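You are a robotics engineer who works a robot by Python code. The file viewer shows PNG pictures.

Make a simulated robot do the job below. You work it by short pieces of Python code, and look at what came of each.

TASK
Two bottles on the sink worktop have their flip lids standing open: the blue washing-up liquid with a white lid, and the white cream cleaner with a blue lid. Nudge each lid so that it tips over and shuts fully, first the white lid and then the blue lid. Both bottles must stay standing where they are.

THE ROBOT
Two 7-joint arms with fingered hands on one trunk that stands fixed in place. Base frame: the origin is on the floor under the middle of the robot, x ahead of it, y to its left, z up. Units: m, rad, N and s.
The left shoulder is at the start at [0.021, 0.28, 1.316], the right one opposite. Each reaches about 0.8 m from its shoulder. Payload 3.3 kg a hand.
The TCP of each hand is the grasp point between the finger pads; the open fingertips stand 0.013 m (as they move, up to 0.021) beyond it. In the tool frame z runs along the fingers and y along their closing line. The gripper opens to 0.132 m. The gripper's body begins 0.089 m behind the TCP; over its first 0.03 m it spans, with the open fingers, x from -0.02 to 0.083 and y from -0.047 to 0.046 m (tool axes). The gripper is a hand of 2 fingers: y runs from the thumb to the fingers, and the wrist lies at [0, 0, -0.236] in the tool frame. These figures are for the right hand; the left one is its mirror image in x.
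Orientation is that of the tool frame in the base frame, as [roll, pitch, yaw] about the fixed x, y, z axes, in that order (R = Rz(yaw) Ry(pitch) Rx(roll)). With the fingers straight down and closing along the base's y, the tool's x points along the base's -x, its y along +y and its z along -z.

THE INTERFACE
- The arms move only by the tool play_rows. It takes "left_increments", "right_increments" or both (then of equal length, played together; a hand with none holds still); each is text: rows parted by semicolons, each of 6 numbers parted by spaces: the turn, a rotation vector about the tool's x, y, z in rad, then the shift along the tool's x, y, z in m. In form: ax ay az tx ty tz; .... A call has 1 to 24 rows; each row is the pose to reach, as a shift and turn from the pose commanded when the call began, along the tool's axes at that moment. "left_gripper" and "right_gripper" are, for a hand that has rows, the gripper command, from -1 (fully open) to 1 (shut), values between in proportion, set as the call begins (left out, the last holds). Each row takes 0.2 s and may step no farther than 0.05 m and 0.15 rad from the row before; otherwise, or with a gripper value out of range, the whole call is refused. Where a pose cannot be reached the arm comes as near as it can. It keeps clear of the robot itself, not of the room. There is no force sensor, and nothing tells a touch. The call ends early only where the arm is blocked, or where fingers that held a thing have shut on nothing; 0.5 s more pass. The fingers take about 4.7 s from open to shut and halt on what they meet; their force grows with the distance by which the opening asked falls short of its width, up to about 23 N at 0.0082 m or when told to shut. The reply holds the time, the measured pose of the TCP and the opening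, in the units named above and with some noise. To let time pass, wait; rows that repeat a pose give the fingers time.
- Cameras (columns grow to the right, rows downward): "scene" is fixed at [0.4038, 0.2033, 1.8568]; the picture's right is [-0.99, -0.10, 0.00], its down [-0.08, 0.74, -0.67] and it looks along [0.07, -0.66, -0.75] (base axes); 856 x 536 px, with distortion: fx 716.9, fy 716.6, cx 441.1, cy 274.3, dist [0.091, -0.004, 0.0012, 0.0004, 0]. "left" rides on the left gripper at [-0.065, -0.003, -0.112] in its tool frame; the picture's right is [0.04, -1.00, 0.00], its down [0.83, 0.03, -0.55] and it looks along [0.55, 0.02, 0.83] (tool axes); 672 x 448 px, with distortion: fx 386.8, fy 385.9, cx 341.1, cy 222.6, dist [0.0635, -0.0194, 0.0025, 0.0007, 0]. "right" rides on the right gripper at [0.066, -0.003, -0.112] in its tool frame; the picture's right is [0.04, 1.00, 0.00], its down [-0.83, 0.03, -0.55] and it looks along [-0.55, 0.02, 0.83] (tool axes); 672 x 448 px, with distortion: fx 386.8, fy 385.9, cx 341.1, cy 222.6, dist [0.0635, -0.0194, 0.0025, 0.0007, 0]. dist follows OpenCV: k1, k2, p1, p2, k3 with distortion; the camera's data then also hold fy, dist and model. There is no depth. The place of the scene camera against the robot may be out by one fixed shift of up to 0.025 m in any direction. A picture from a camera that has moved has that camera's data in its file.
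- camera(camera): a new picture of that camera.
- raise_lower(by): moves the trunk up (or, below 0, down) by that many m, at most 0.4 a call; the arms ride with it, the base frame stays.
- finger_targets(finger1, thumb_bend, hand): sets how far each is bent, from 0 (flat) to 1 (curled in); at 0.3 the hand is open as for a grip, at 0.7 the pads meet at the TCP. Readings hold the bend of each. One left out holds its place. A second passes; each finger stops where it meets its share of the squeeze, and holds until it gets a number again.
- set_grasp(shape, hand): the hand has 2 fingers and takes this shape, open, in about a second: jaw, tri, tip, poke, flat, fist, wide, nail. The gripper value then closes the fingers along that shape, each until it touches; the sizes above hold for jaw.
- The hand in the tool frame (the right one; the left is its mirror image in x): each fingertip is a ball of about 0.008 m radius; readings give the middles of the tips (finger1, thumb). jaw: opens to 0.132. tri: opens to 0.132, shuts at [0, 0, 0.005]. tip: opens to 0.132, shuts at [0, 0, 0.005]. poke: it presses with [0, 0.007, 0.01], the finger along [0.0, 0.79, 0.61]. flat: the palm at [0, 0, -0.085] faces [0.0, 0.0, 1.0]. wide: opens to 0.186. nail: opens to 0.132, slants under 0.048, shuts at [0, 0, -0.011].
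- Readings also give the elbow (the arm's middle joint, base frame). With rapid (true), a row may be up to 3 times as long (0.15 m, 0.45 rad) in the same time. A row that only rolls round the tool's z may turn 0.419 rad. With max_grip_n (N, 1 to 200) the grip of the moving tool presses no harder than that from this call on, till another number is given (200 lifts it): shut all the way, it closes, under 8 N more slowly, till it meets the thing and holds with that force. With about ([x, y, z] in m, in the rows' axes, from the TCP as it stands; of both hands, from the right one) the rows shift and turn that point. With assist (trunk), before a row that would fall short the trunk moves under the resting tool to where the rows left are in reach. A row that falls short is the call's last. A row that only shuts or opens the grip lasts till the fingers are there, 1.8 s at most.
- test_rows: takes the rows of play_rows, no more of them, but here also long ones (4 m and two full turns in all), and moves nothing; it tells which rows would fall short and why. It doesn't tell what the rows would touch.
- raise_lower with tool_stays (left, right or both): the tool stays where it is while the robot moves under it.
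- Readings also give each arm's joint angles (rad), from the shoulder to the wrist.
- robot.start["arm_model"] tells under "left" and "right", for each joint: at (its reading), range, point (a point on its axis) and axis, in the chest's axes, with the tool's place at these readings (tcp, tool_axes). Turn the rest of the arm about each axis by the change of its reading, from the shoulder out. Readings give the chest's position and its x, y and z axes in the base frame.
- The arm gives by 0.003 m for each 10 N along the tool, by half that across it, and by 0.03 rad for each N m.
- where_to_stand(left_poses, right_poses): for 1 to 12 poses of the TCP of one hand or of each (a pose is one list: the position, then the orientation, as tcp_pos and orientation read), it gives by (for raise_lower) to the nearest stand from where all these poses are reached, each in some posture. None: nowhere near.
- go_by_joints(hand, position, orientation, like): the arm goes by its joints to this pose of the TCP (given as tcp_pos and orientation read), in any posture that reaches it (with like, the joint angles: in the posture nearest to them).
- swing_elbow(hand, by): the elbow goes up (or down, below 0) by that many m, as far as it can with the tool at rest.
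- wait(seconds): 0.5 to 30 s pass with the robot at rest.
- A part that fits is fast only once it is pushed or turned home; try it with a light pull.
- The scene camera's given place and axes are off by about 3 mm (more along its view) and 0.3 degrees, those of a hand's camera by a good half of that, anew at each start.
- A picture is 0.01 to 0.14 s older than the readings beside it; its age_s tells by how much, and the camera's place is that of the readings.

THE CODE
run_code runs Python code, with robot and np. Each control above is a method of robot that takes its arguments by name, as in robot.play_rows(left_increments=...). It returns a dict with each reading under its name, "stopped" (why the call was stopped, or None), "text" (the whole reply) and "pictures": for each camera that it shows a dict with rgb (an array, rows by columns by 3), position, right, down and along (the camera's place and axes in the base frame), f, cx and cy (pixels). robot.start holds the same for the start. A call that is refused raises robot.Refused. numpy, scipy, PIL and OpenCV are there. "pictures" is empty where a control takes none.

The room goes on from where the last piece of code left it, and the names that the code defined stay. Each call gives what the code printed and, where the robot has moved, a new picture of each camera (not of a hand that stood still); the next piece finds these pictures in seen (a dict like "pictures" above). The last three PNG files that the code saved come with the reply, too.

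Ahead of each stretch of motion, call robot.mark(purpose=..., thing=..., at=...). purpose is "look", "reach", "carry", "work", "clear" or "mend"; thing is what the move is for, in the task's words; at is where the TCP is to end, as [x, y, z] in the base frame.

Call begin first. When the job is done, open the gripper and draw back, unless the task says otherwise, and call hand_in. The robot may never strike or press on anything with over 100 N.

Request:
begin()

```text
The code runs in /workdir/runs/start0.
time: 0.0
left_tcp_pos: [0.2803, -0.0459, 1.3779]
left_orientation: [3.14, -0.002, 3.141]
left_gripper_width: 0.1318
left_shape: jaw
left_bend: [0.3, 0.3]
left_fingertips: [[0.0003, 0.0746, 0.0052], [0.0002, -0.0745, 0.006]]
left_joint angles: [2.876, -0.337, -2.281, 1.07, -0.077, 1.642, -0.738]
left_elbow: [0.1088, 0.1654, 1.5716]
right_tcp_pos: [0.2262, -0.3404, 1.3215]
right_orientation: [3.137, 0.003, 3.141]
right_gripper_width: 0.1322
right_shape: jaw
right_bend: [0.3, 0.3]
right_fingertips: [[0.0001, 0.0745, 0.0047], [-0.0002, -0.0731, 0.0053]]
right_joint angles: [0.089, 2.56, 0.628, 2.053, -1.461, 1.164, 0.864]
right_elbow: [0.0213, -0.427, 1.5672]
trunk travel left (down, up): [-0.597, 0.164]
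chest position: [0.0033, -0.003, 1.3146]
chest axes: [[1.0, 0.0, -0.0071], [0.0, 1.0, 0.0018], [0.0071, -0.0018, 1.0]]
at 0 s; pictures: scene, right, left
```

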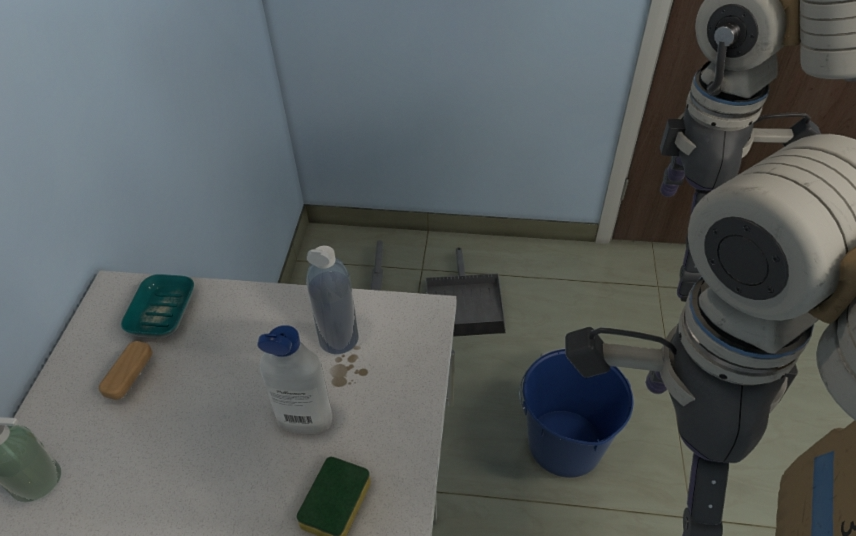

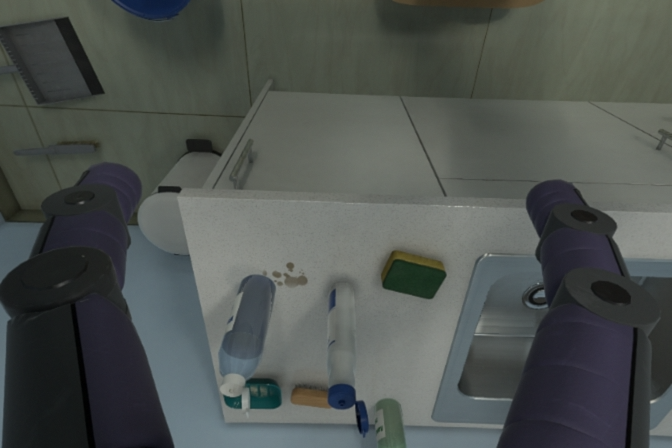

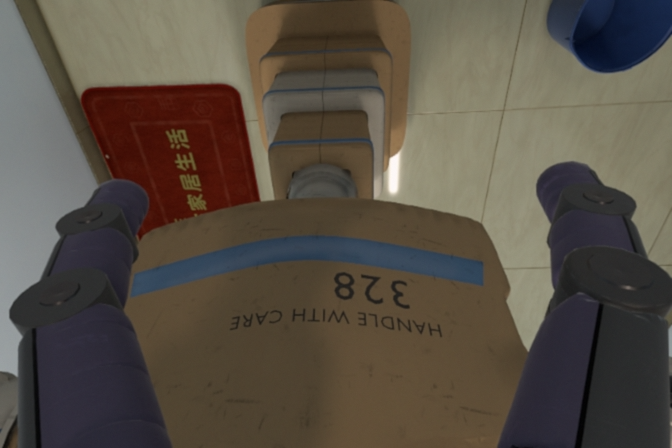

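```python
import cv2, json
from PIL import Image
S=robot.start
print(S.keys())
for k,v in S['pictures'].items():
    print(k,{a:(b if a!='rgb' else b.shape) for a,b in v.items()})
print(S['arm_model'])
def crop(p,box,s,name):
    im=Image.fromarray(p['rgb']).crop(box); im=im.resize((im.width*s,im.height*s),Image.BICUBIC); im.save(name)
crop(S['pictures']['scene'],(230,230,390,450),5,'a.png')
crop(S['pictures']['right'],(200,260,420,448),5,'b.png')
```

```text
dict_keys(['stopped', 'text', 'time', 'left_tcp_pos', 'left_orientation', 'left_gripper_width', 'left_shape', 'left_bend', 'left_fingertips', 'left_joint angles', 'left_elbow', 'right_tcp_pos', 'right_orientation', 'right_gripper_width', 'right_shape', 'right_bend', 'right_fingertips', 'right_joint angles', 'right_elbow', 'trunk travel left (down, up)', 'chest position', 'chest axes', 'pictures', 'arm_model'])
scene {'position': array([0.4038, 0.2033, 1.8568]), 'right': array([-0.9947, -0.1026,  0.    ]), 'down': array([-0.0765,  0.7421, -0.6659]), 'along': array([ 0.0683, -0.6624, -0.7461]), 'f': 716.9, 'cx': 441.1, 'cy': 274.3, 'fy': 716.6, 'dist': array([ 0.091 , -0.004 ,  0.0012,  0.0004,  0.    ]), 'model': 'radial', 'age_s': 0.05, 'rgb': (536, 856, 3)}
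right {'position': array([ 0.1615, -0.3445,  1.4317]), 'right': array([-0.0416,  0.9992,  0.0046]), 'down': array([0.8323, 0.0321, 0.5535]), 'along': array([ 0.5528,  0.0268, -0.8329]), 'f': 386.8, 'cx': 341.1, 'cy': 222.6, 'fy': 385.9, 'dist': array([ 0.0635, -0.0194,  0.0025,  0.0007,  0.    ]), 'model': 'radial', 'age_s': 0.043, 'rgb': (448, 672, 3)}
left {'position': array([ 0.3472, -0.0495,  1.4895]), 'right': array([-0.0417, -0.9992, -0.0012]), 'down': array([-0.8316,  0.034 ,  0.5543]), 'along': array([-0.5538,  0.0241, -0.8323]), 'f': 386.8, 'cx': 341.1, 'cy': 222.6, 'fy': 385.9, 'dist': array([ 0.0635, -0.0194,  0.0025,  0.0007,  0.    ]), 'model': 'radial', 'age_s': 0.032, 'rgb': (448, 672, 3)}
{'left': {'at': [2.877, -0.33685, -2.2808, 1.07024, -0.07592, 1.64218, -0.73845], 'range': [[-1.15192, 2.96706], [-0.40143, 2.56563], [-2.56563, 2.56563], [0.03491, 2.51327], [-1.46608, 1.46608], [-2.00713, 2.00713], [-3.00197, 3.00197]], 'point': [[0.0175, 0.2166, 0.0005], [0.0175, 0.2826, 0.0004], [0.0389, 0.2539, 0.0801], [0.1048, 0.1666, 0.2544], [0.2246, 0.0125, 0.2981], [0.2721, -0.0397, 0.3036], [0.2725, -0.0399, 0.2486]], 'axis': [[0.0, -1.0, 0.0018], [-0.9657, 0.0005, 0.2596], [-0.245, 0.3288, -0.9121], [0.7883, 0.6153, 0.0101], [0.0559, -0.0553, -0.9969], [0.7395, 0.6731, 0.0041], [-0.008, 0.0027, 1.0]], 'slides': [False, False, False, False, False, False, False], 'tcp': [0.2739, -0.0404, 0.0673], 'tool_axes': [[-1.0, 0.0, -0.008], [0.0001, 1.0, -0.0027], [0.008, -0.0027, -1.0]]}, 'right': {'at': [0.08954, 2.56057, 0.62902, 2.05233, -1.45997, 1.16361, 0.86429], 'range': [[-1.15192, 2.96706], [-0.40143, 2.56563], [-2.56563, 2.56563], [0.03491, 2.51327], [-1.46608, 1.46608], [-2.00713, 2.00713], [-3.00197, 3.00197]], 'point': [[0.0175, -0.2117, 0.0013], [0.0175,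 -0.2778, 0.0014], [0.0108, -0.3256, 0.0742], [0.0172, -0.4232, 0.2553], [0.1686, -0.2939, 0.2742], [0.2183, -0.3361, 0.2467], [0.2189, -0.3361, 0.1917]], 'axis': [[0.0, -1.0, 0.0018], [-0.9958, -0.0002, -0.0914], [-0.0764, -0.5474, 0.8334], [-0.6264, 0.6766, 0.387], [0.2916, -0.257, 0.9214], [0.6492, 0.7606, 0.0067], [0.0104, -0.0001, -0.9999]], 'slides': [False, False, False, False, False, False, False], 'tcp': [0.2208, -0.3361, 0.0104], 'tool_axes': [[-0.9999, 0.0001, -0.0104], [0.0001, 1.0, -0.0001], [0.0104, -0.0001, -0.9999]]}}
at 0 s; pictures: a.png, b.png
```

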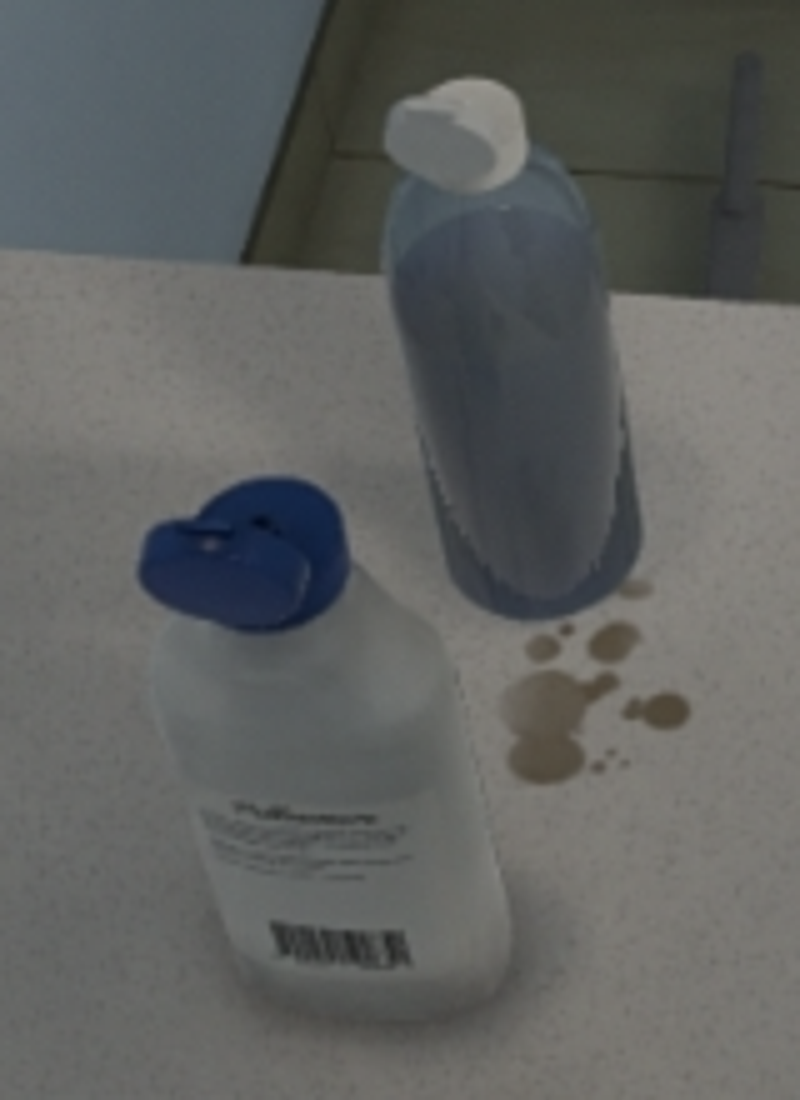

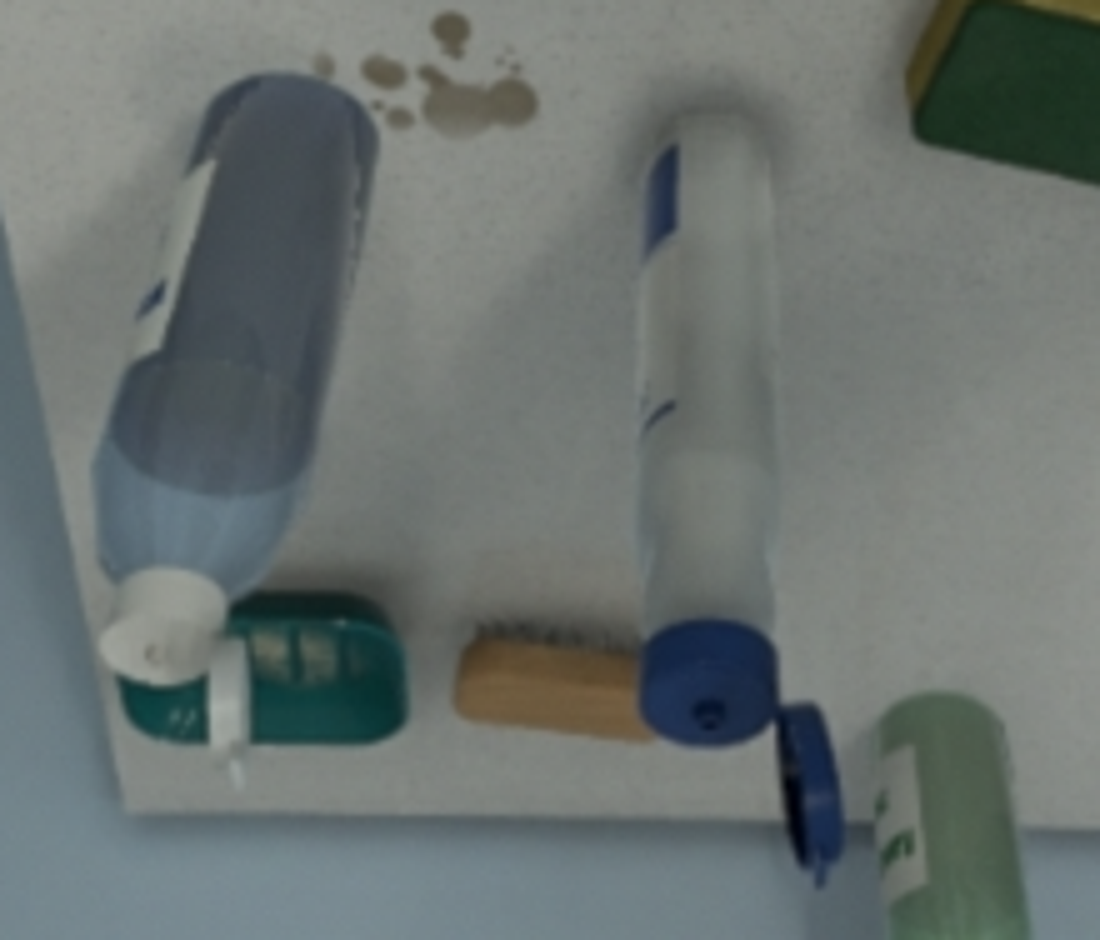

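```python
from scipy.spatial.transform import Rotation as Rot
from scipy.optimize import least_squares
def K(p): return np.array([[p['f'],0,p['cx']],[0,p['fy'],p['cy']],[0,0,1.]])
def Rm(p): return np.array([p['right'],p['down'],p['along']])
def ray(p,uv):
    x=cv2.undistortPoints(np.array([[uv]],float),K(p),np.array(p['dist']))[0,0]
    d=Rm(p).T@np.array([x[0],x[1],1]); return np.array(p['position']),d/np.linalg.norm(d)
def proj(p,X):
    X=np.atleast_2d(X); Xc=(X-p['position'])@Rm(p).T
    return cv2.projectPoints(Xc,np.zeros(3),np.zeros(3),K(p),np.array(p['dist']))[0][:,0]
def tri(*obs):
    A=np.zeros((3,3));b=np.zeros(3);rs=[]
    for p,uv in obs:
        o,d=ray(p,uv);M=np.eye(3)-np.outer(d,d);A+=M;b+=M@o;rs.append((o,M))
    X=np.linalg.solve(A,b);return X,[M@(X-o) for o,M in rs]
def avg(cam,n=8):
    ps=[robot.camera(camera=cam)['pictures'][cam] for i in range(n)]
    p=dict(ps[-1]);p['rgb']=np.mean([q['rgb'].astype(float) for q in ps],0).round().astype(np.uint8)
    for k in ['position','right','down','along']: p[k]=np.mean([q[k] for q in ps],0)
    return p
def crop(p,box,s,name,gam=1.0,pts=None,step=10):
    a=(255*(p['rgb']/255.)**gam).astype(np.uint8)
    im=Image.fromarray(a).crop(box); im=im.resize((im.width*s,im.height*s),Image.BICUBIC)
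    a=np.array(im)
    for u in range((box[0]//step+1)*step,box[2],step):
        x=int((u-box[0]+.5)*s);cv2.line(a,(x,0),(x,8),(255,255,0),1);cv2.putText(a,str(u),(x-12,20),0,0.4,(255,255,0),1)
    for v in range((box[1]//step+1)*step,box[3],step):
        y=int((v-box[1]+.5)*s);cv2.line(a,(0,y),(8,y),(255,255,0),1);cv2.putText(a,str(v),(10,y+4),0,0.4,(255,255,0),1)
    if pts is not None:
        for q in pts: cv2.circle(a,(int((q[0]-box[0]+.5)*s),int((q[1]-box[1]+.5)*s)),1,(255,0,0),-1)
    if name: Image.fromarray(a).save(name)
    return a
np.set_printoptions(precision=4,suppress=True)
sc0=avg('scene');r0=avg('right')
a=crop(sc0,(295,235,350,285),14,None,0.8);b=crop(sc0,(250,315,305,365),14,None,0.6)
Image.fromarray(np.hstack([a,b])).save('a.png')
a=crop(r0,(210,365,265,425),14,None,0.8);b=crop(r0,(320,380,375,440),14,None,0.6)
Image.fromarray(np.hstack([a,b])).save('b.png')
def s_(x,y): return (230+x/5-.5,230+y/5-.5)
def r_(x,y): return (200+x/5-.5,260+y/5-.5)
for n,a,b in [('stain1',s_(666,711),r_(451,29)),('stain2',s_(613,641),r_(384,72)),('st3',s_(543,648),r_(399,118)),('nozzle blue',s_(263,522),r_(709,718)),('tab blue',s_(205,527),r_(820,884)),('tab white',s_(432,106),r_(236,785)),('corner',(456,296),(178,194)),('corner2',(98,271),(225,422))]:
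    print(n,tri((sc0,a),(r0,b)))
```

```text
stain1 (array([ 0.5897, -0.4117,  0.9229]), [array([ 0.    , -0.0001,  0.    ]), array([-0.    ,  0.0001, -0.    ])])
stain2 (array([ 0.6107, -0.4358,  0.9224]), [array([-0.0002,  0.0003, -0.0003]), array([ 0.0002, -0.0003,  0.0003])])
st3 (array([ 0.6324, -0.4316,  0.9217]), [array([-0.0002,  0.0002, -0.0002]), array([ 0.0002, -0.0002,  0.0002])])
nozzle blue (array([ 0.6599, -0.3232,  1.1252]), [array([-0.0006,  0.001 , -0.0009]), array([ 0.0006, -0.001 ,  0.0009])])
tab blue (array([ 0.6604, -0.2937,  1.1658]), [array([ 0.0003, -0.0006,  0.0005]), array([-0.0003,  0.0006, -0.0005])])
tab white (array([ 0.6392, -0.4419,  1.1568]), [array([-0.0003,  0.0007, -0.0008]), array([ 0.0003, -0.0007,  0.0008])])
corner (array([ 0.4575, -0.5738,  0.9258]), [array([-0.0013,  0.0017, -0.0015]), array([ 0.0013, -0.0017,  0.0015])])
corner2 (array([ 1.0831, -0.5797,  0.9137]), [array([-0.0002,  0.0007, -0.0007]), array([ 0.0002, -0.0007,  0.0007])])
at 0 s; pictures: a.png, b.png
```

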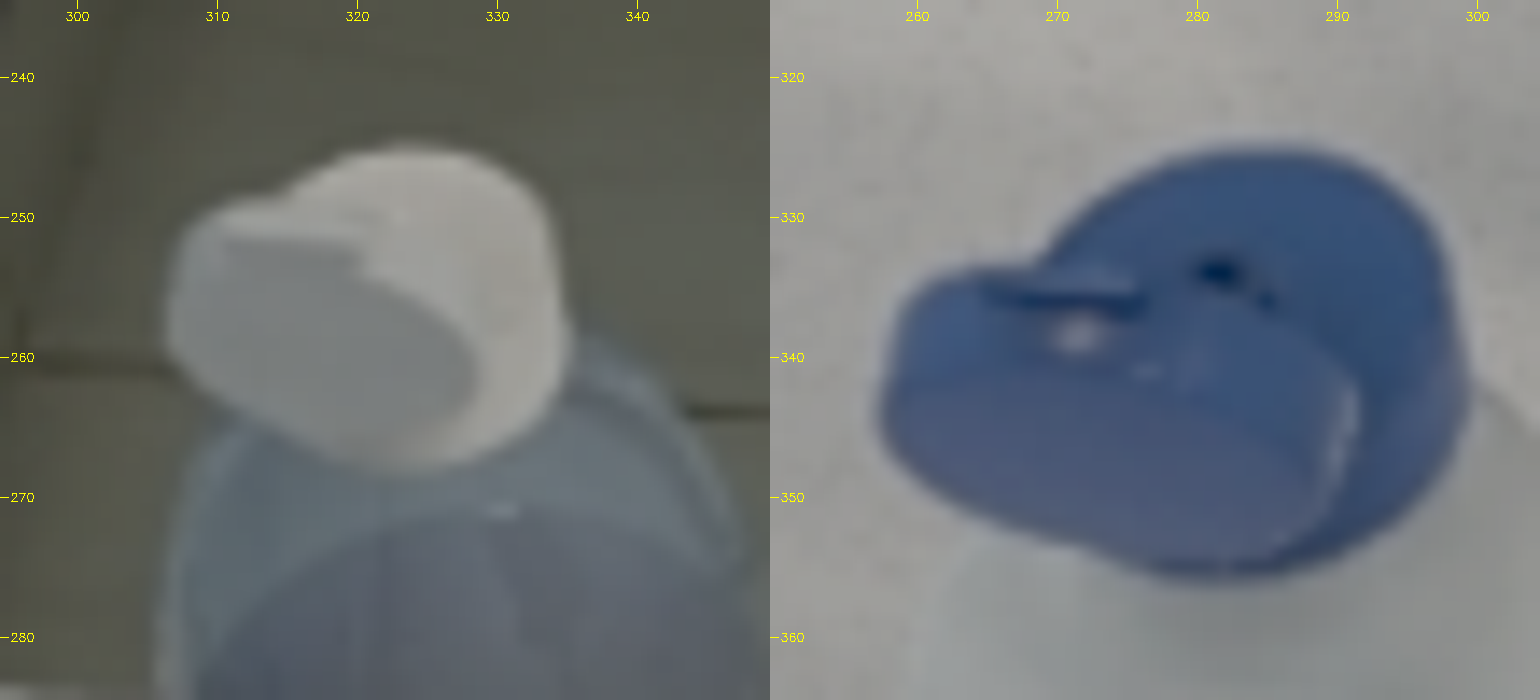

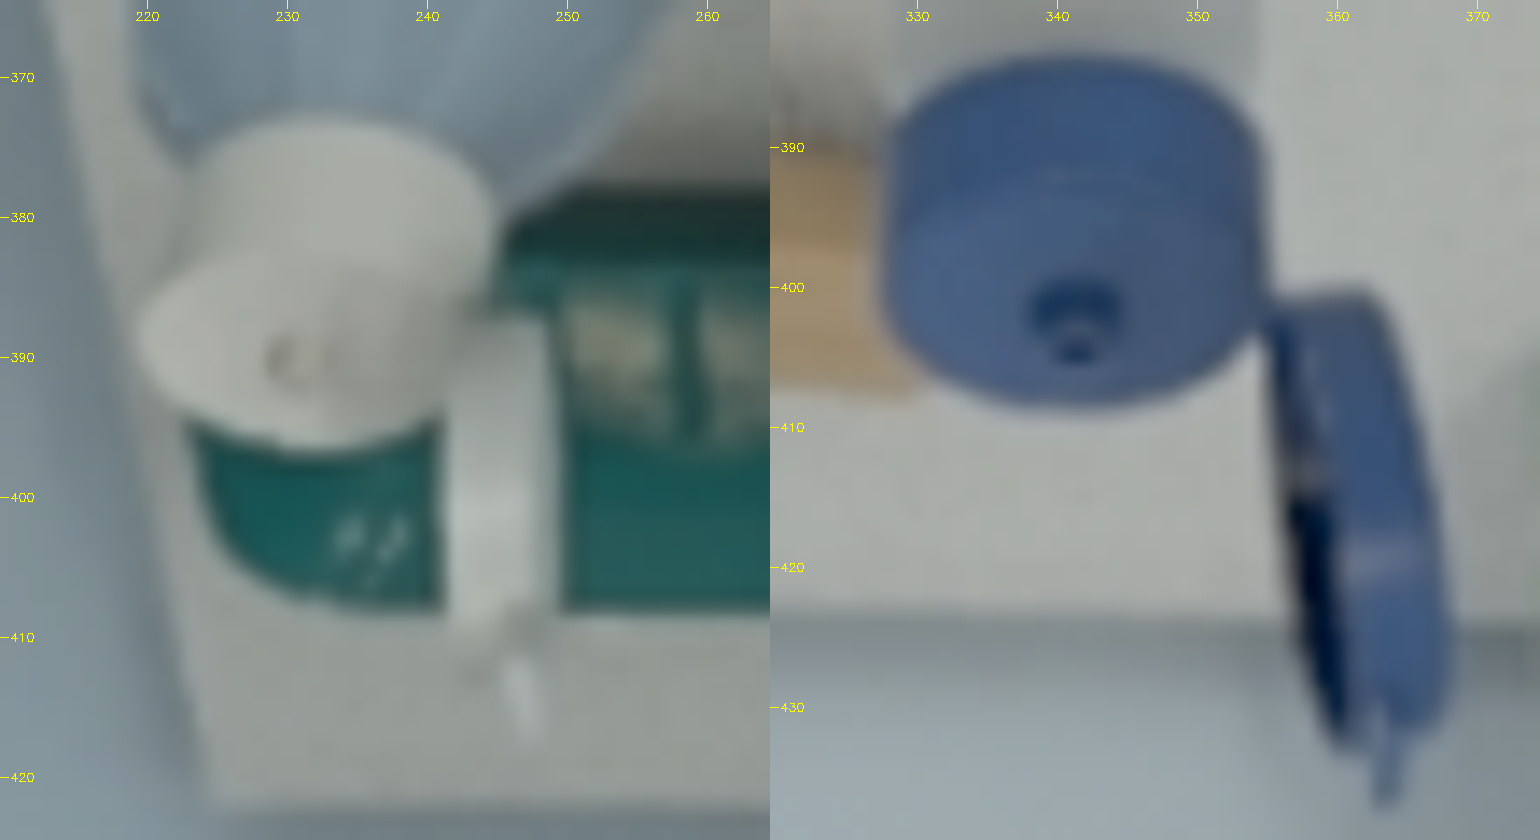

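```python
def Rof(rpy): return Rot.from_euler('xyz',rpy).as_matrix()
def tips(r,h='right'):
    return np.array(r[h+'_tcp_pos'])+np.array(r[h+'_fingertips'])@Rof(r[h+'_orientation']).T
pts=np.vstack([proj(sc0,tips(S,'right')),proj(sc0,tips(S,'left'))]);print(pts)
a=crop(sc0,(645,160,705,220),10,None,0.6,pts);b=crop(sc0,(660,260,720,320),10,None,0.6,pts);c=crop(sc0,(630,350,690,410),10,None,0.6,pts)
Image.fromarray(np.hstack([a,b,c])).save('a.png')
Rdown=np.diag([-1.,1,-1])
def Rt(tilt,yaw=0): return Rot.from_euler('z',yaw,degrees=True).as_matrix()@Rot.from_euler('y',-tilt,degrees=True).as_matrix()@Rdown
cmd={'p':np.array(S['right_tcp_pos']),'R':Rof(S['right_orientation'])}
def rows(poses):
    out=[]
    for p,R in poses:
        rv=Rot.from_matrix(cmd['R'].T@R).as_rotvec();t=cmd['R'].T@(np.array(p)-cmd['p'])
        out.append(' '.join('%.5f'%x for x in [*rv,*t]))
    return '; '.join(out)
def line(p1,R1,n,p0=None,R0=None,ease=True):
    p0=cmd['p'] if p0 is None else p0;R0=cmd['R'] if R0 is None else R0
    rv=Rot.from_matrix(R0.T@R1).as_rotvec();o=[]
    for i in range(1,n+1):
        s=i/n
        if ease: s=s*s*(3-2*s)
        o.append((p0+(np.array(p1)-p0)*s,R0@Rot.from_rotvec(rv*s).as_matrix()))
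    return o
for tilt in (40,50,60):
    R=Rt(tilt);print(tilt,R[:,2])
    P=[[0.58,-0.45,1.19],[0.637,-0.455,1.15],[0.637,-0.515,1.14],[0.63,-0.46,1.2],[0.64,-0.31,1.2],[0.657,-0.305,1.155],[0.657,-0.37,1.14]]
    print(robot.test_rows(right_increments=rows([(p,R) for p in P]))['text'])
    print(robot.where_to_stand(right_poses=[list(p)+list(Rot.from_matrix(R).as_euler('xyz')) for p in P])['text'])
```

```text
[[673.218  299.9475]
 [657.9435 198.5257]
 [662.7214 592.0324]
 [640.4222 391.9303]]
40 [ 0.6428  0.     -0.766 ]
right hand would fall short: row 5, 6, 7 (row 5: joint 1, 2 at its end (1 is at the shoulder); short by 0.02 m and 0.0 rad; another posture of the arm reaches the last pose; with assist the robot looks for a place from which the rows are in reach)
right fingertips at the last pose, as now bent (base frame): [[0.66, -0.295, 1.137], [0.66, -0.443, 1.137]]
by: 0.0
50 [ 0.766   0.     -0.6428]
every row is in reach
right fingertips at the last pose, as now bent (base frame): [[0.66, -0.295, 1.137], [0.66, -0.443, 1.137]]
by: 0.0
60 [ 0.866  0.    -0.5  ]
every row is in reach
right fingertips at the last pose, as now bent (base frame): [[0.661, -0.295, 1.138], [0.661, -0.443, 1.138]]
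by: 0.0
at 0 s; pictures: scene, a.png
```

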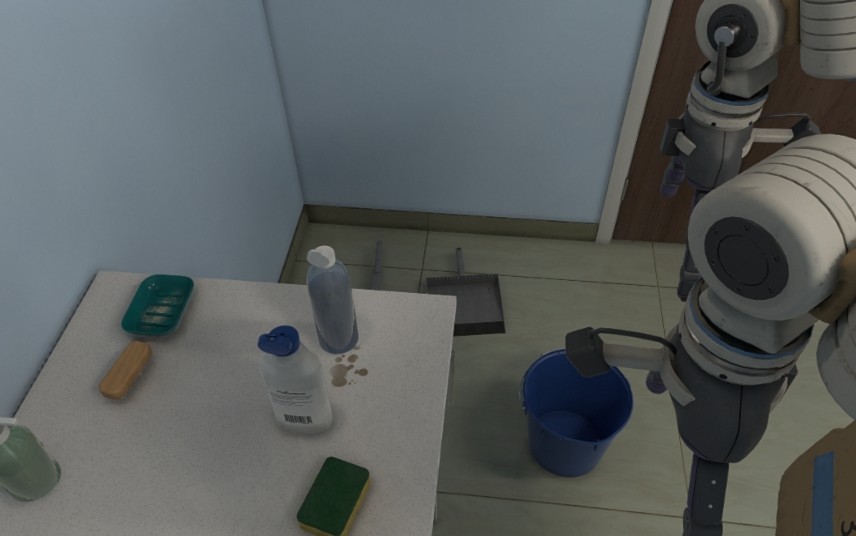

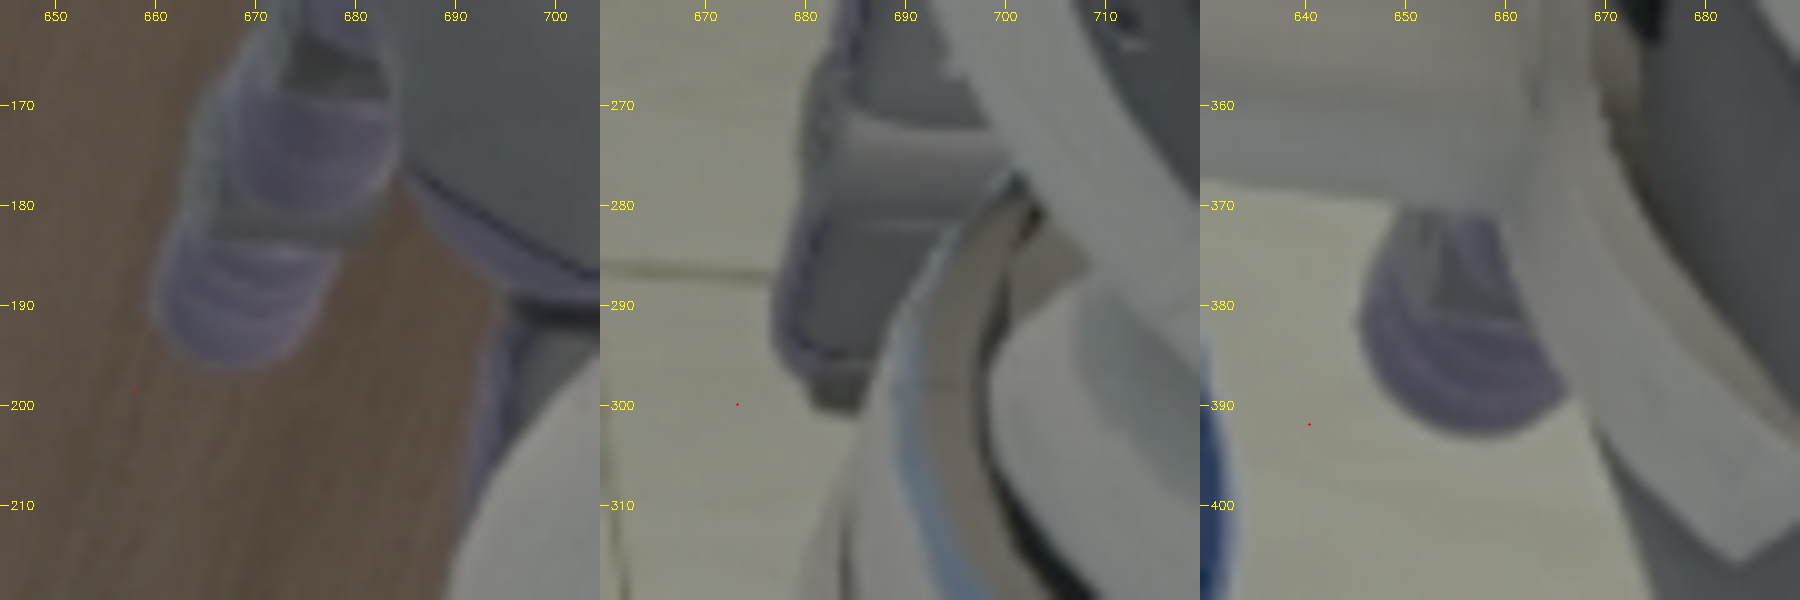

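```python
T=np.vstack([tips(S,'right'),tips(S,'left')[1:]]);U=np.array([[685.5,289],[667.5,189],[657,381.5]])
pairs=[('stain1',s_(666,711),r_(451,29)),('stain2',s_(613,641),r_(384,72)),('st3',s_(543,648),r_(399,118)),('nozzle blue',(281.3,333.9),(341.3,404.5)),('tab blue',(270,335),(363.3,436)),('tab white',(315.5,250.5),(247,416)),('corner',(456,296),(178,194)),('corner2',(98,271),(224.5,422))]
def sh(p,d):
    q=dict(p);q['position']=np.array(p['position'])+d;return q
def res(d):
    q=sh(sc0,d);r=list((proj(q,T)-U).ravel())
    for n,a,b in pairs: r+=list(tri((q,a),(r0,b))[1][0]*700)
    return np.array(r+list(d*50))
o=least_squares(res,np.zeros(3));dsc=o.x;print(dsc,o.fun[:6])
for n,a,b in pairs: print(n,tri((sh(sc0,dsc),a),(r0,b)))
```

```text
[ 0.0116  0.0084 -0.0052] [ 0.4249  1.881   1.6289  1.5929 -0.9842 -0.86  ]
stain1 (array([ 0.6047, -0.4135,  0.9039]), [array([ 0.0006, -0.0007,  0.0006]), array([-0.0006,  0.0007, -0.0006])])
stain2 (array([ 0.6262, -0.4383,  0.9034]), [array([ 0.0004, -0.0005,  0.0005]), array([-0.0004,  0.0005, -0.0005])])
st3 (array([ 0.6481, -0.4338,  0.9031]), [array([ 0.0005, -0.0007,  0.0006]), array([-0.0005,  0.0007, -0.0006])])
nozzle blue (array([ 0.6757, -0.3208,  1.1153]), [array([ 0.0004, -0.0006,  0.0006]), array([-0.0004,  0.0006, -0.0006])])
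tab blue (array([ 0.6757, -0.291 ,  1.1556]), [array([ 0.0011, -0.0019,  0.0018]), array([-0.0011,  0.0019, -0.0018])])
tab white (array([ 0.6549, -0.4433,  1.1449]), [array([ 0.0004, -0.0009,  0.001 ]), array([-0.0004,  0.0009, -0.001 ])])
corner (array([ 0.471 , -0.5839,  0.9006]), [array([-0.0006,  0.0008, -0.0007]), array([ 0.0006, -0.0008,  0.0007])])
corner2 (array([ 1.1046, -0.5842,  0.8985]), [array([ 0.0006, -0.0017,  0.0019]), array([-0.0006,  0.0017, -0.0019])])
at 0 s; pictures: none, as the robot has not moved
```

```python
for tilt in (55,60):
    R=Rt(tilt)
    P=[[0.60,-0.459,1.165],[0.651,-0.459,1.135],[0.651,-0.52,1.125],[0.62,-0.46,1.17],[0.64,-0.305,1.17],[0.672,-0.305,1.145],[0.672,-0.375,1.13]]
    print(robot.test_rows(right_increments=rows([(p,R) for p in P]))['text'])
    print(robot.test_rows(right_increments=rows(line(P[0],R,16)))['text'])
```

```text
right hand would fall short: row 6 (row 6: joint 1, 2 at its end (1 is at the shoulder); short by 0.011 m and 0.0 rad; another posture of the arm reaches the last pose; with assist the robot looks for a place from which the rows are in reach)
right fingertips at the last pose, as now bent (base frame): [[0.675, -0.3, 1.128], [0.675, -0.448, 1.128]]
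every row is in reach
right fingertips at the last pose, as now bent (base frame): [[0.603, -0.384, 1.163], [0.603, -0.532, 1.163]]
right hand would fall short: row 6 (row 6: joint 1, 2 at its end (1 is at the shoulder); short by 0.006 m and 0.0 rad; another posture of the arm reaches the last pose; with assist the robot looks for a place from which the rows are in reach)
right fingertips at the last pose, as now bent (base frame): [[0.676, -0.3, 1.128], [0.676, -0.448, 1.128]]
every row is in reach
right fingertips at the last pose, as now bent (base frame): [[0.604, -0.384, 1.163], [0.604, -0.532, 1.163]]
at 0 s; pictures: scene
```

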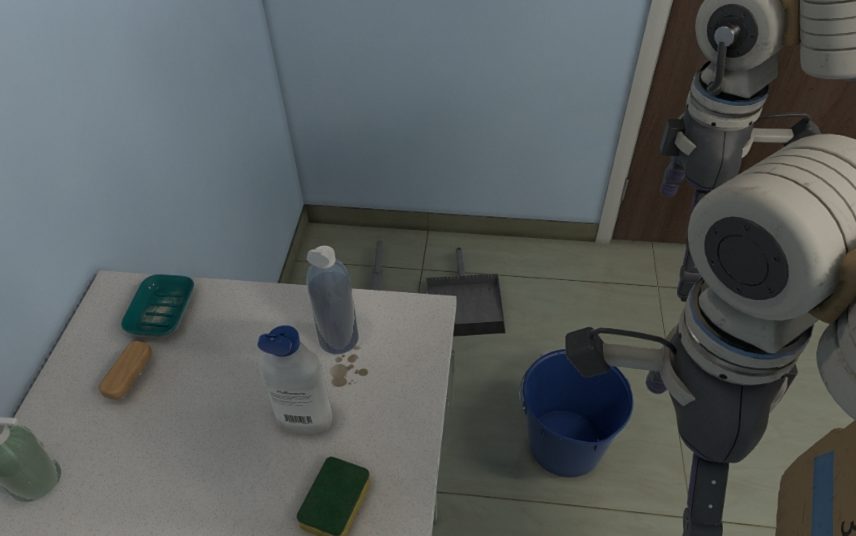

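```python
P=[[0.60,-0.459,1.165],[0.651,-0.459,1.135],[0.651,-0.52,1.125],[0.62,-0.46,1.17],[0.64,-0.305,1.17],[0.676,-0.300,1.145],[0.676,-0.34,1.16],[0.676,-0.375,1.125]]
for tilt in (55,60,65,70):
  for yaw in (-10,0,10):
    R=Rt(tilt,yaw)
    print(tilt,yaw,robot.test_rows(right_increments=rows([(p,R) for p in P]))['text'].split('\n')[0][:170])
```

```text
55 -10 right hand would fall short: row 5, 6, 7, 8 (row 5: joint 1, 2 at its end (1 is at the shoulder); short by 0.009 m and 0.0 rad; another posture of the arm reaches the las
55 0 right hand would fall short: row 6 (row 6: joint 1, 2 at its end (1 is at the shoulder); short by 0.016 m and 0.0 rad; another posture of the arm reaches the last pose; w
55 10 every row is in reach
60 -10 right hand would fall short: row 5, 6, 7, 8 (row 5: joint 1, 2 at its end (1 is at the shoulder); short by 0.005 m and 0.0 rad; another posture of the arm reaches the las
60 0 right hand would fall short: row 6 (row 6: joint 1, 2 at its end (1 is at the shoulder); short by 0.012 m and 0.0 rad; another posture of the arm reaches the last pose; w
60 10 right hand would fall short: row 3 (row 3: joint 1 at its end (1 is at the shoulder); short by 0.003 m and 0.0 rad; another posture of the arm reaches the last pose; with
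65 -10 right hand would fall short: row 5, 6, 7, 8 (row 5: joint 1, 2 at its end (1 is at the shoulder); short by 0.004 m and 0.0 rad; another posture of the arm reaches the las
65 0 right hand would fall short: row 6 (row 6: joint 1, 2 at its end (1 is at the shoulder); short by 0.011 m and 0.0 rad; another posture of the arm reaches the last pose; w
65 10 right hand would fall short: row 3 (row 3: joint 1 at its end (1 is at the shoulder); short by 0.017 m and 0.0 rad; another posture of the arm reaches the last pose; with
70 -10 right hand would fall short: row 5, 6, 7, 8 (row 5: joint 1, 2 at its end (1 is at the shoulder); short by 0.007 m and 0.0 rad; another posture of the arm reaches the las
70 0 right hand would fall short: row 6 (row 6: joint 1, 2 at its end (1 is at the shoulder); short by 0.015 m and 0.0 rad; another posture of the arm reaches the last pose; w
70 10 right hand would fall short: row 3 (row 3: joint 1 at its end (1 is at the shoulder); short by 0.04 m and 0.0 rad; another posture of the arm reaches the last pose; with
at 0 s; pictures: scene
```

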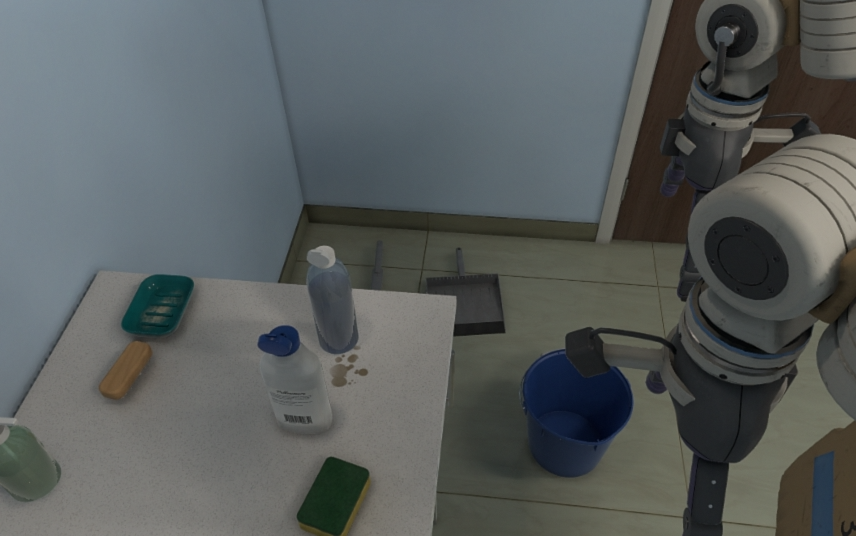

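```python
AM=S['arm_model']['right'];q0=np.array(AM['at']);rng=np.array(AM['range'])
Cp=np.array(S['chest position']);Ca=np.array(S['chest axes']).T
def fk(q):
    R=np.eye(3);t=np.zeros(3);pts=[]
    for i in range(7):
        a=np.array(AM['axis'][i]);a/=np.linalg.norm(a);p=np.array(AM['point'][i]);pts.append(Cp+Ca@(R@p+t))
        Ri=Rot.from_rotvec(a*(q[i]-q0[i])).as_matrix();t=t+R@(p-Ri@p);R=R@Ri
    return Cp+Ca@(R@np.array(AM['tcp'])+t),Ca@R@np.array(AM['tool_axes']).T,np.array(pts)
print(fk(q0)[:2])
def ik(p,R,qs,w=0.002,qr=None):
    qr=qs if qr is None else qr
    def f(q):
        a,b,_=fk(q);return np.r_[a-p,0.3*Rot.from_matrix(b.T@R).as_rotvec(),w*(q-qr)]
    o=least_squares(f,np.clip(qs,rng[:,0]+1e-3,rng[:,1]-1e-3),bounds=(rng[:,0],rng[:,1]));return o.x,np.linalg.norm(o.fun[:6])
R=Rt(55)
rs=np.random.RandomState(0);sol=[]
for i in range(40):
    q,e=ik(np.array(P[0]),R,rs.uniform(rng[:,0],rng[:,1]) if i else q0)
    if e<1e-3: sol.append(q)
sol.sort(key=lambda q:np.abs(q-q0).sum())
for q in sol:
    path=np.array([fk(q0+(q-q0)*s)[0] for s in np.linspace(0,1,21)]);d=path[-1]-path[0];d/=np.linalg.norm(d)
    dev=np.linalg.norm(np.cross(path-path[0],d),axis=1).max()
    print(q.round(2),'margin %.2f'%np.minimum(q-rng[:,0],rng[:,1]-q).min(),'elbow',fk(q)[2][3].round(2),'dev %.2f'%dev)
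```

```text
(array([ 0.2242, -0.3391,  1.3228]), array([[-1.    ,  0.0001,  0.0033],
       [ 0.0001,  1.    ,  0.0017],
       [-0.0033,  0.0017, -1.    ]]))
[-0.83  2.19  0.5   1.62 -0.32 -0.18  0.62] margin 0.32 elbow [ 0.17 -0.51  1.42] dev 0.06
[-0.72  2.57 -0.09  1.63  0.16 -0.16  0.98] margin 0.00 elbow [ 0.2  -0.44  1.48] dev 0.03
[-1.15  2.02  1.08  1.6  -0.59 -0.25  0.41] margin 0.00 elbow [ 0.16 -0.53  1.36] dev 0.10
[ 0.89  0.83 -0.16  1.48 -1.23 -0.72 -0.19] margin 0.24 elbow [ 0.19 -0.49  1.21] dev 0.14
[ 0.88  0.81 -0.13  1.48 -1.24 -0.73 -0.2 ] margin 0.23 elbow [ 0.2  -0.49  1.21] dev 0.14
[ 0.87  0.76 -0.05  1.46 -1.28 -0.78 -0.25] margin 0.19 elbow [ 0.2  -0.48  1.2 ] dev 0.15
[ 0.96  0.94 -0.38  1.5  -1.13 -0.61 -0.08] margin 0.33 elbow [ 0.18 -0.51  1.23] dev 0.13
[ 0.97  0.95 -0.41  1.51 -1.12 -0.6  -0.07] margin 0.34 elbow [ 0.18 -0.51  1.23] dev 0.13
[ 0.99  0.97 -0.47  1.51 -1.1  -0.57 -0.05] margin 0.37 elbow [ 0.18 -0.51  1.24] dev 0.13
[ 0.86  0.6   0.2   1.43 -1.38 -0.95 -0.4 ] margin 0.08 elbow [ 0.22 -0.45  1.18] dev 0.17
[ 1.09  1.04 -0.67  1.53 -1.02 -0.5   0.03] margin 0.44 elbow [ 0.17 -0.52  1.26] dev 0.13
[ 1.21  1.1  -0.89  1.55 -0.95 -0.44  0.1 ] margin 0.52 elbow [ 0.17 -0.53  1.28] dev 0.13
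[ 0.88  0.43  0.45  1.41 -1.47 -1.15 -0.58] margin 0.00 elbow [ 0.24 -0.41  1.17] dev 0.20
[ 0.89  0.42  0.46  1.41 -1.47 -1.16 -0.58] margin 0.00 elbow [ 0.24 -0.41  1.17] dev 0.20
[ 1.28  1.11 -1.    1.55 -0.91 -0.42  0.13] margin 0.55 elbow [ 0.17 -0.53  1.29] dev 0.13
[ 1.39  1.14 -1.17  1.56 -0.86 -0.39  0.18] margin 0.61 elbow [ 0.17 -0.53  1.3 ] dev 0.13
[ 1.45  1.15 -1.27  1.57 -0.83 -0.37  0.21] margin 0.64 elbow [ 0.17 -0.54  1.31] dev 0.13
[ 1.47  1.15 -1.29  1.57 -0.82 -0.36  0.21] margin 0.64 elbow [ 0.17 -0.54  1.31] dev 0.13
[ 1.64  1.16 -1.54  1.58 -0.75 -0.33  0.27] margin 0.71 elbow [ 0.16 -0.54  1.33] dev 0.13
[ 1.85  1.14 -1.85  1.59 -0.66 -0.28  0.35] margin 0.72 elbow [ 0.16 -0.53  1.35] dev 0.13
[ 0.96  0.05  0.89  1.52 -1.07 -1.53 -1.39] margin 0.39 elbow [ 0.27 -0.32  1.16] dev 0.31
[ 0.92 -0.04  0.8   1.62 -0.4  -1.56 -1.97] margin 0.36 elbow [ 0.26 -0.29  1.15] dev 0.36
[ 0.91 -0.05  0.75  1.63 -0.21 -1.56 -2.12] margin 0.35 elbow [ 0.26 -0.29  1.15] dev 0.38
[ 2.28  0.2   2.57  1.6   0.63 -0.27  1.35] margin 0.00 elbow [ 0.25 -0.35  1.48] dev 0.61
[ 2.28  0.2   2.57  1.6   0.63 -0.27  1.35] margin 0.00 elbow [ 0.25 -0.35  1.48] dev 0.61
[ 2.28  0.2   2.57  1.59  0.63 -0.27  1.35] margin 0.00 elbow [ 0.25 -0.35  1.48] dev 0.61
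[ 2.27  0.18  2.55  1.59  0.65 -0.28  1.37] margin 0.02 elbow [ 0.25 -0.35  1.48] dev 0.61
[ 2.27  0.18  2.55  1.59  0.65 -0.28  1.37] margin 0.02 elbow [ 0.25 -0.35  1.48] dev 0.61
[ 1.89 -0.13  1.86  1.5   1.14 -0.61  1.81] margin 0.27 elbow [ 0.3  -0.27  1.4 ] dev 0.61
[ 1.21 -0.06  0.72  1.4   1.47 -1.36  2.56] margin 0.00 elbow [ 0.3  -0.28  1.23] dev 0.56
[ 1.04 -0.01  0.52  1.49  1.19 -1.52  3.  ] margin 0.00 elbow [ 0.28 -0.29  1.19] dev 0.51
[ 1.04 -0.01  0.52  1.49  1.19 -1.52  3.  ] margin 0.00 elbow [ 0.28 -0.29  1.19] dev 0.51
[ 1.38 -0.14  1.01  1.41  1.47 -1.15  2.3 ] margin 0.00 elbow [ 0.31 -0.26  1.27] dev 0.58
[ 1.54 -0.18  1.29  1.43  1.39 -0.96  2.13] margin 0.08 elbow [ 0.31 -0.26  1.31] dev 0.59
[ 1.55 -0.18  1.31  1.43  1.38 -0.95  2.12] margin 0.08 elbow [ 0.31 -0.26  1.32] dev 0.59
at 0 s; pictures: none, as the robot has not moved
```

```python
qn=np.array([1.0,1.0,-0.5,1.53,-1.05,-0.55,0.0])
pre=np.array([0.575,-0.462,1.17])
for qr in (qn,np.array([1.2,1.2,-0.9,1.6,-0.9,-0.4,0.1]),np.array([0.8,1.1,-0.3,1.6,-1.1,-0.6,0])):
    q,e=ik(pre,R,qr);print(q.round(2),e)
    for s in np.linspace(0,1,9):
        a,b,c=fk(q0+(q-q0)*s);print('  ',a.round(3),b[:,2].round(2),c[3].round(2))
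for p in P:
    q1,e=ik(np.array(p),R,qn);print(q1.round(2),round(e,5))
```

```text
[ 0.96  1.07 -0.48  1.64 -1.12 -0.53  0.07] 5.593131034698063e-06
   [ 0.224 -0.339  1.323] [ 0.  0. -1.] [ 0.02 -0.43  1.57]
   [ 0.269 -0.386  1.326] [ 0.23  0.09 -0.97] [ 0.   -0.47  1.53]
   [ 0.31  -0.434  1.322] [ 0.43  0.14 -0.89] [-0.01 -0.51  1.49]
   [ 0.35  -0.478  1.307] [ 0.58  0.15 -0.8 ] [-0.   -0.54  1.44]
   [ 0.392 -0.511  1.283] [ 0.68  0.14 -0.72] [ 0.01 -0.56  1.39]
   [ 0.435 -0.528  1.251] [ 0.75  0.11 -0.65] [ 0.03 -0.57  1.34]
   [ 0.482 -0.525  1.217] [ 0.79  0.08 -0.61] [ 0.07 -0.57  1.3 ]
   [ 0.53  -0.503  1.189] [ 0.81  0.04 -0.59] [ 0.11 -0.55  1.27]
   [ 0.575 -0.462  1.17 ] [ 0.82 -0.   -0.57] [ 0.16 -0.53  1.25]
[ 1.21  1.18 -0.9   1.67 -0.96 -0.43  0.18] 4.67894068199392e-06
   [ 0.224 -0.339  1.323] [ 0.  0. -1.] [ 0.02 -0.43  1.57]
   [ 0.265 -0.391  1.325] [ 0.23  0.09 -0.97] [-0.   -0.47  1.54]
   [ 0.302 -0.443  1.318] [ 0.42  0.14 -0.9 ] [-0.02 -0.51  1.49]
   [ 0.339 -0.487  1.299] [ 0.56  0.16 -0.81] [-0.02 -0.54  1.45]
   [ 0.38  -0.518  1.27 ] [ 0.66  0.15 -0.73] [-0.01 -0.56  1.4 ]
   [ 0.426 -0.531  1.236] [ 0.73  0.13 -0.67] [ 0.02 -0.57  1.35]
   [ 0.476 -0.524  1.204] [ 0.77  0.1  -0.63] [ 0.06 -0.57  1.32]
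   [ 0.527 -0.499  1.18 ] [ 0.8   0.06 -0.6 ] [ 0.1  -0.56  1.3 ]
   [ 0.575 -0.462  1.17 ] [ 0.82  0.   -0.57] [ 0.15 -0.54  1.28]
[ 0.9   1.01 -0.34  1.63 -1.19 -0.59  0.02] 6.579140469993816e-06
   [ 0.224 -0.339  1.323] [ 0.  0. -1.] [ 0.02 -0.43  1.57]
   [ 0.271 -0.385  1.327] [ 0.24  0.09 -0.97] [ 0.   -0.47  1.53]
   [ 0.313 -0.433  1.324] [ 0.44  0.14 -0.89] [-0.   -0.51  1.49]
   [ 0.354 -0.476  1.311] [ 0.59  0.15 -0.79] [-0.   -0.55  1.44]
   [ 0.395 -0.51   1.287] [ 0.7   0.14 -0.7 ] [ 0.01 -0.56  1.39]
   [ 0.439 -0.528  1.256] [ 0.76  0.11 -0.64] [ 0.04 -0.57  1.34]
   [ 0.485 -0.526  1.222] [ 0.8   0.07 -0.6 ] [ 0.08 -0.57  1.29]
   [ 0.531 -0.504  1.191] [ 0.81  0.04 -0.58] [ 0.12 -0.55  1.26]
   [ 0.575 -0.462  1.17 ] [ 0.82 -0.   -0.57] [ 0.17 -0.52  1.23]
[ 1.01  0.99 -0.52  1.52 -1.08 -0.55 -0.02] 0.0
[ 1.08  0.85 -0.62  1.22 -0.89 -0.52 -0.26] 2e-05
[ 1.12  0.89 -0.64  1.   -0.85 -0.35 -0.42] 4e-05
[ 1.08  0.93 -0.55  1.4  -1.06 -0.55 -0.1 ] 1e-05
[ 1.17  0.61 -0.66  1.49 -1.16 -0.9   0.16] 2e-05
[ 1.17  0.55 -0.74  1.3  -0.9  -0.85 -0.07] 2e-05
[ 1.19  0.62 -0.7   1.27 -0.95 -0.78 -0.1 ] 2e-05
[ 1.11  0.68 -0.71  1.24 -0.82 -0.68 -0.2 ] 2e-05
at 0 s; pictures: none, as the robot has not moved
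```

```python
R=Rt(55);pre=np.array([0.585,-0.462,1.165])
q,e=ik(pre,R,qn)
robot.mark(purpose='reach',thing='white lid of the blue washing-up liquid',at=pre.tolist())
r=robot.go_by_joints(hand='right',position=pre.tolist(),orientation=Rot.from_matrix(R).as_euler('xyz').tolist(),like=q.tolist())
print(r['text']);cmd={'p':pre.copy(),'R':R.copy()}
```

```text
time: 3.4
left_tcp_pos: [0.2803, -0.0461, 1.3779]
left_orientation: [3.14, -0.002, 3.141]
left_gripper_width: 0.1318
left_shape: jaw
left_bend: [0.3, 0.3]
left_fingertips: [[0.0003, 0.0746, 0.0052], [0.0002, -0.0745, 0.006]]
left_joint angles: [2.882, -0.333, -2.278, 1.077, -0.077, 1.641, -0.738]
left_elbow: [0.1078, 0.1648, 1.5685]
right_tcp_pos: [0.5853, -0.4629, 1.1647]
right_orientation: [3.138, 0.963, 3.14]
right_gripper_width: 0.1323
right_shape: jaw
right_bend: [0.3, 0.3]
right_fingertips: [[0.0001, 0.0745, 0.0047], [-0.0002, -0.0731, 0.0053]]
right_joint angles: [0.967, 1.045, -0.482, 1.618, -1.112, -0.546, 0.047]
right_elbow: [0.1652, -0.5281, 1.2489]
trunk travel left (down, up): [-0.597, 0.164]
chest position: [0.0056, -0.003, 1.3151]
chest axes: [[1.0, 0.0001, -0.0082], [-0.0001, 1.0, 0.0025], [0.0082, -0.0025, 1.0]]
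at 3 s; pictures: scene, right
```

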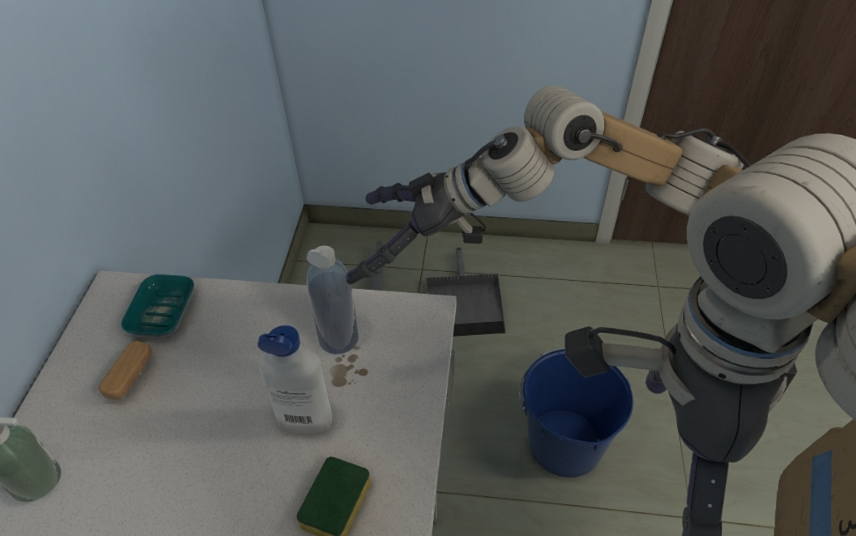

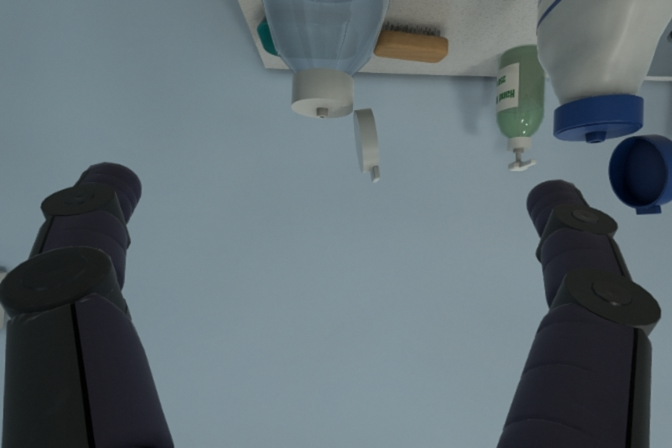

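```python
r1s=r
sc1=avg('scene');r1=avg('right')
print({k:r1[k] for k in ['position','right','down','along']})
crop(r1,(280,55,400,195),9,'a.png',0.8)
crop(r1,(545,85,672,225),9,'b.png',0.5)
pts=proj(sh(sc1,dsc),tips(r));print(pts)
_=crop(sc1,(300,175,440,295),9,'c.png',0.6,pts)
```

```text
{'position': array([ 0.4559, -0.4652,  1.1736]), 'right': array([-0.0244,  0.9992, -0.0299]), 'down': array([0.0228, 0.0305, 0.9993]), 'along': array([ 0.9994,  0.0238, -0.0234])}
[[354.7512 274.7457]
 [373.0579 197.9235]]
at 3 s; pictures: a.png, b.png, c.png
```

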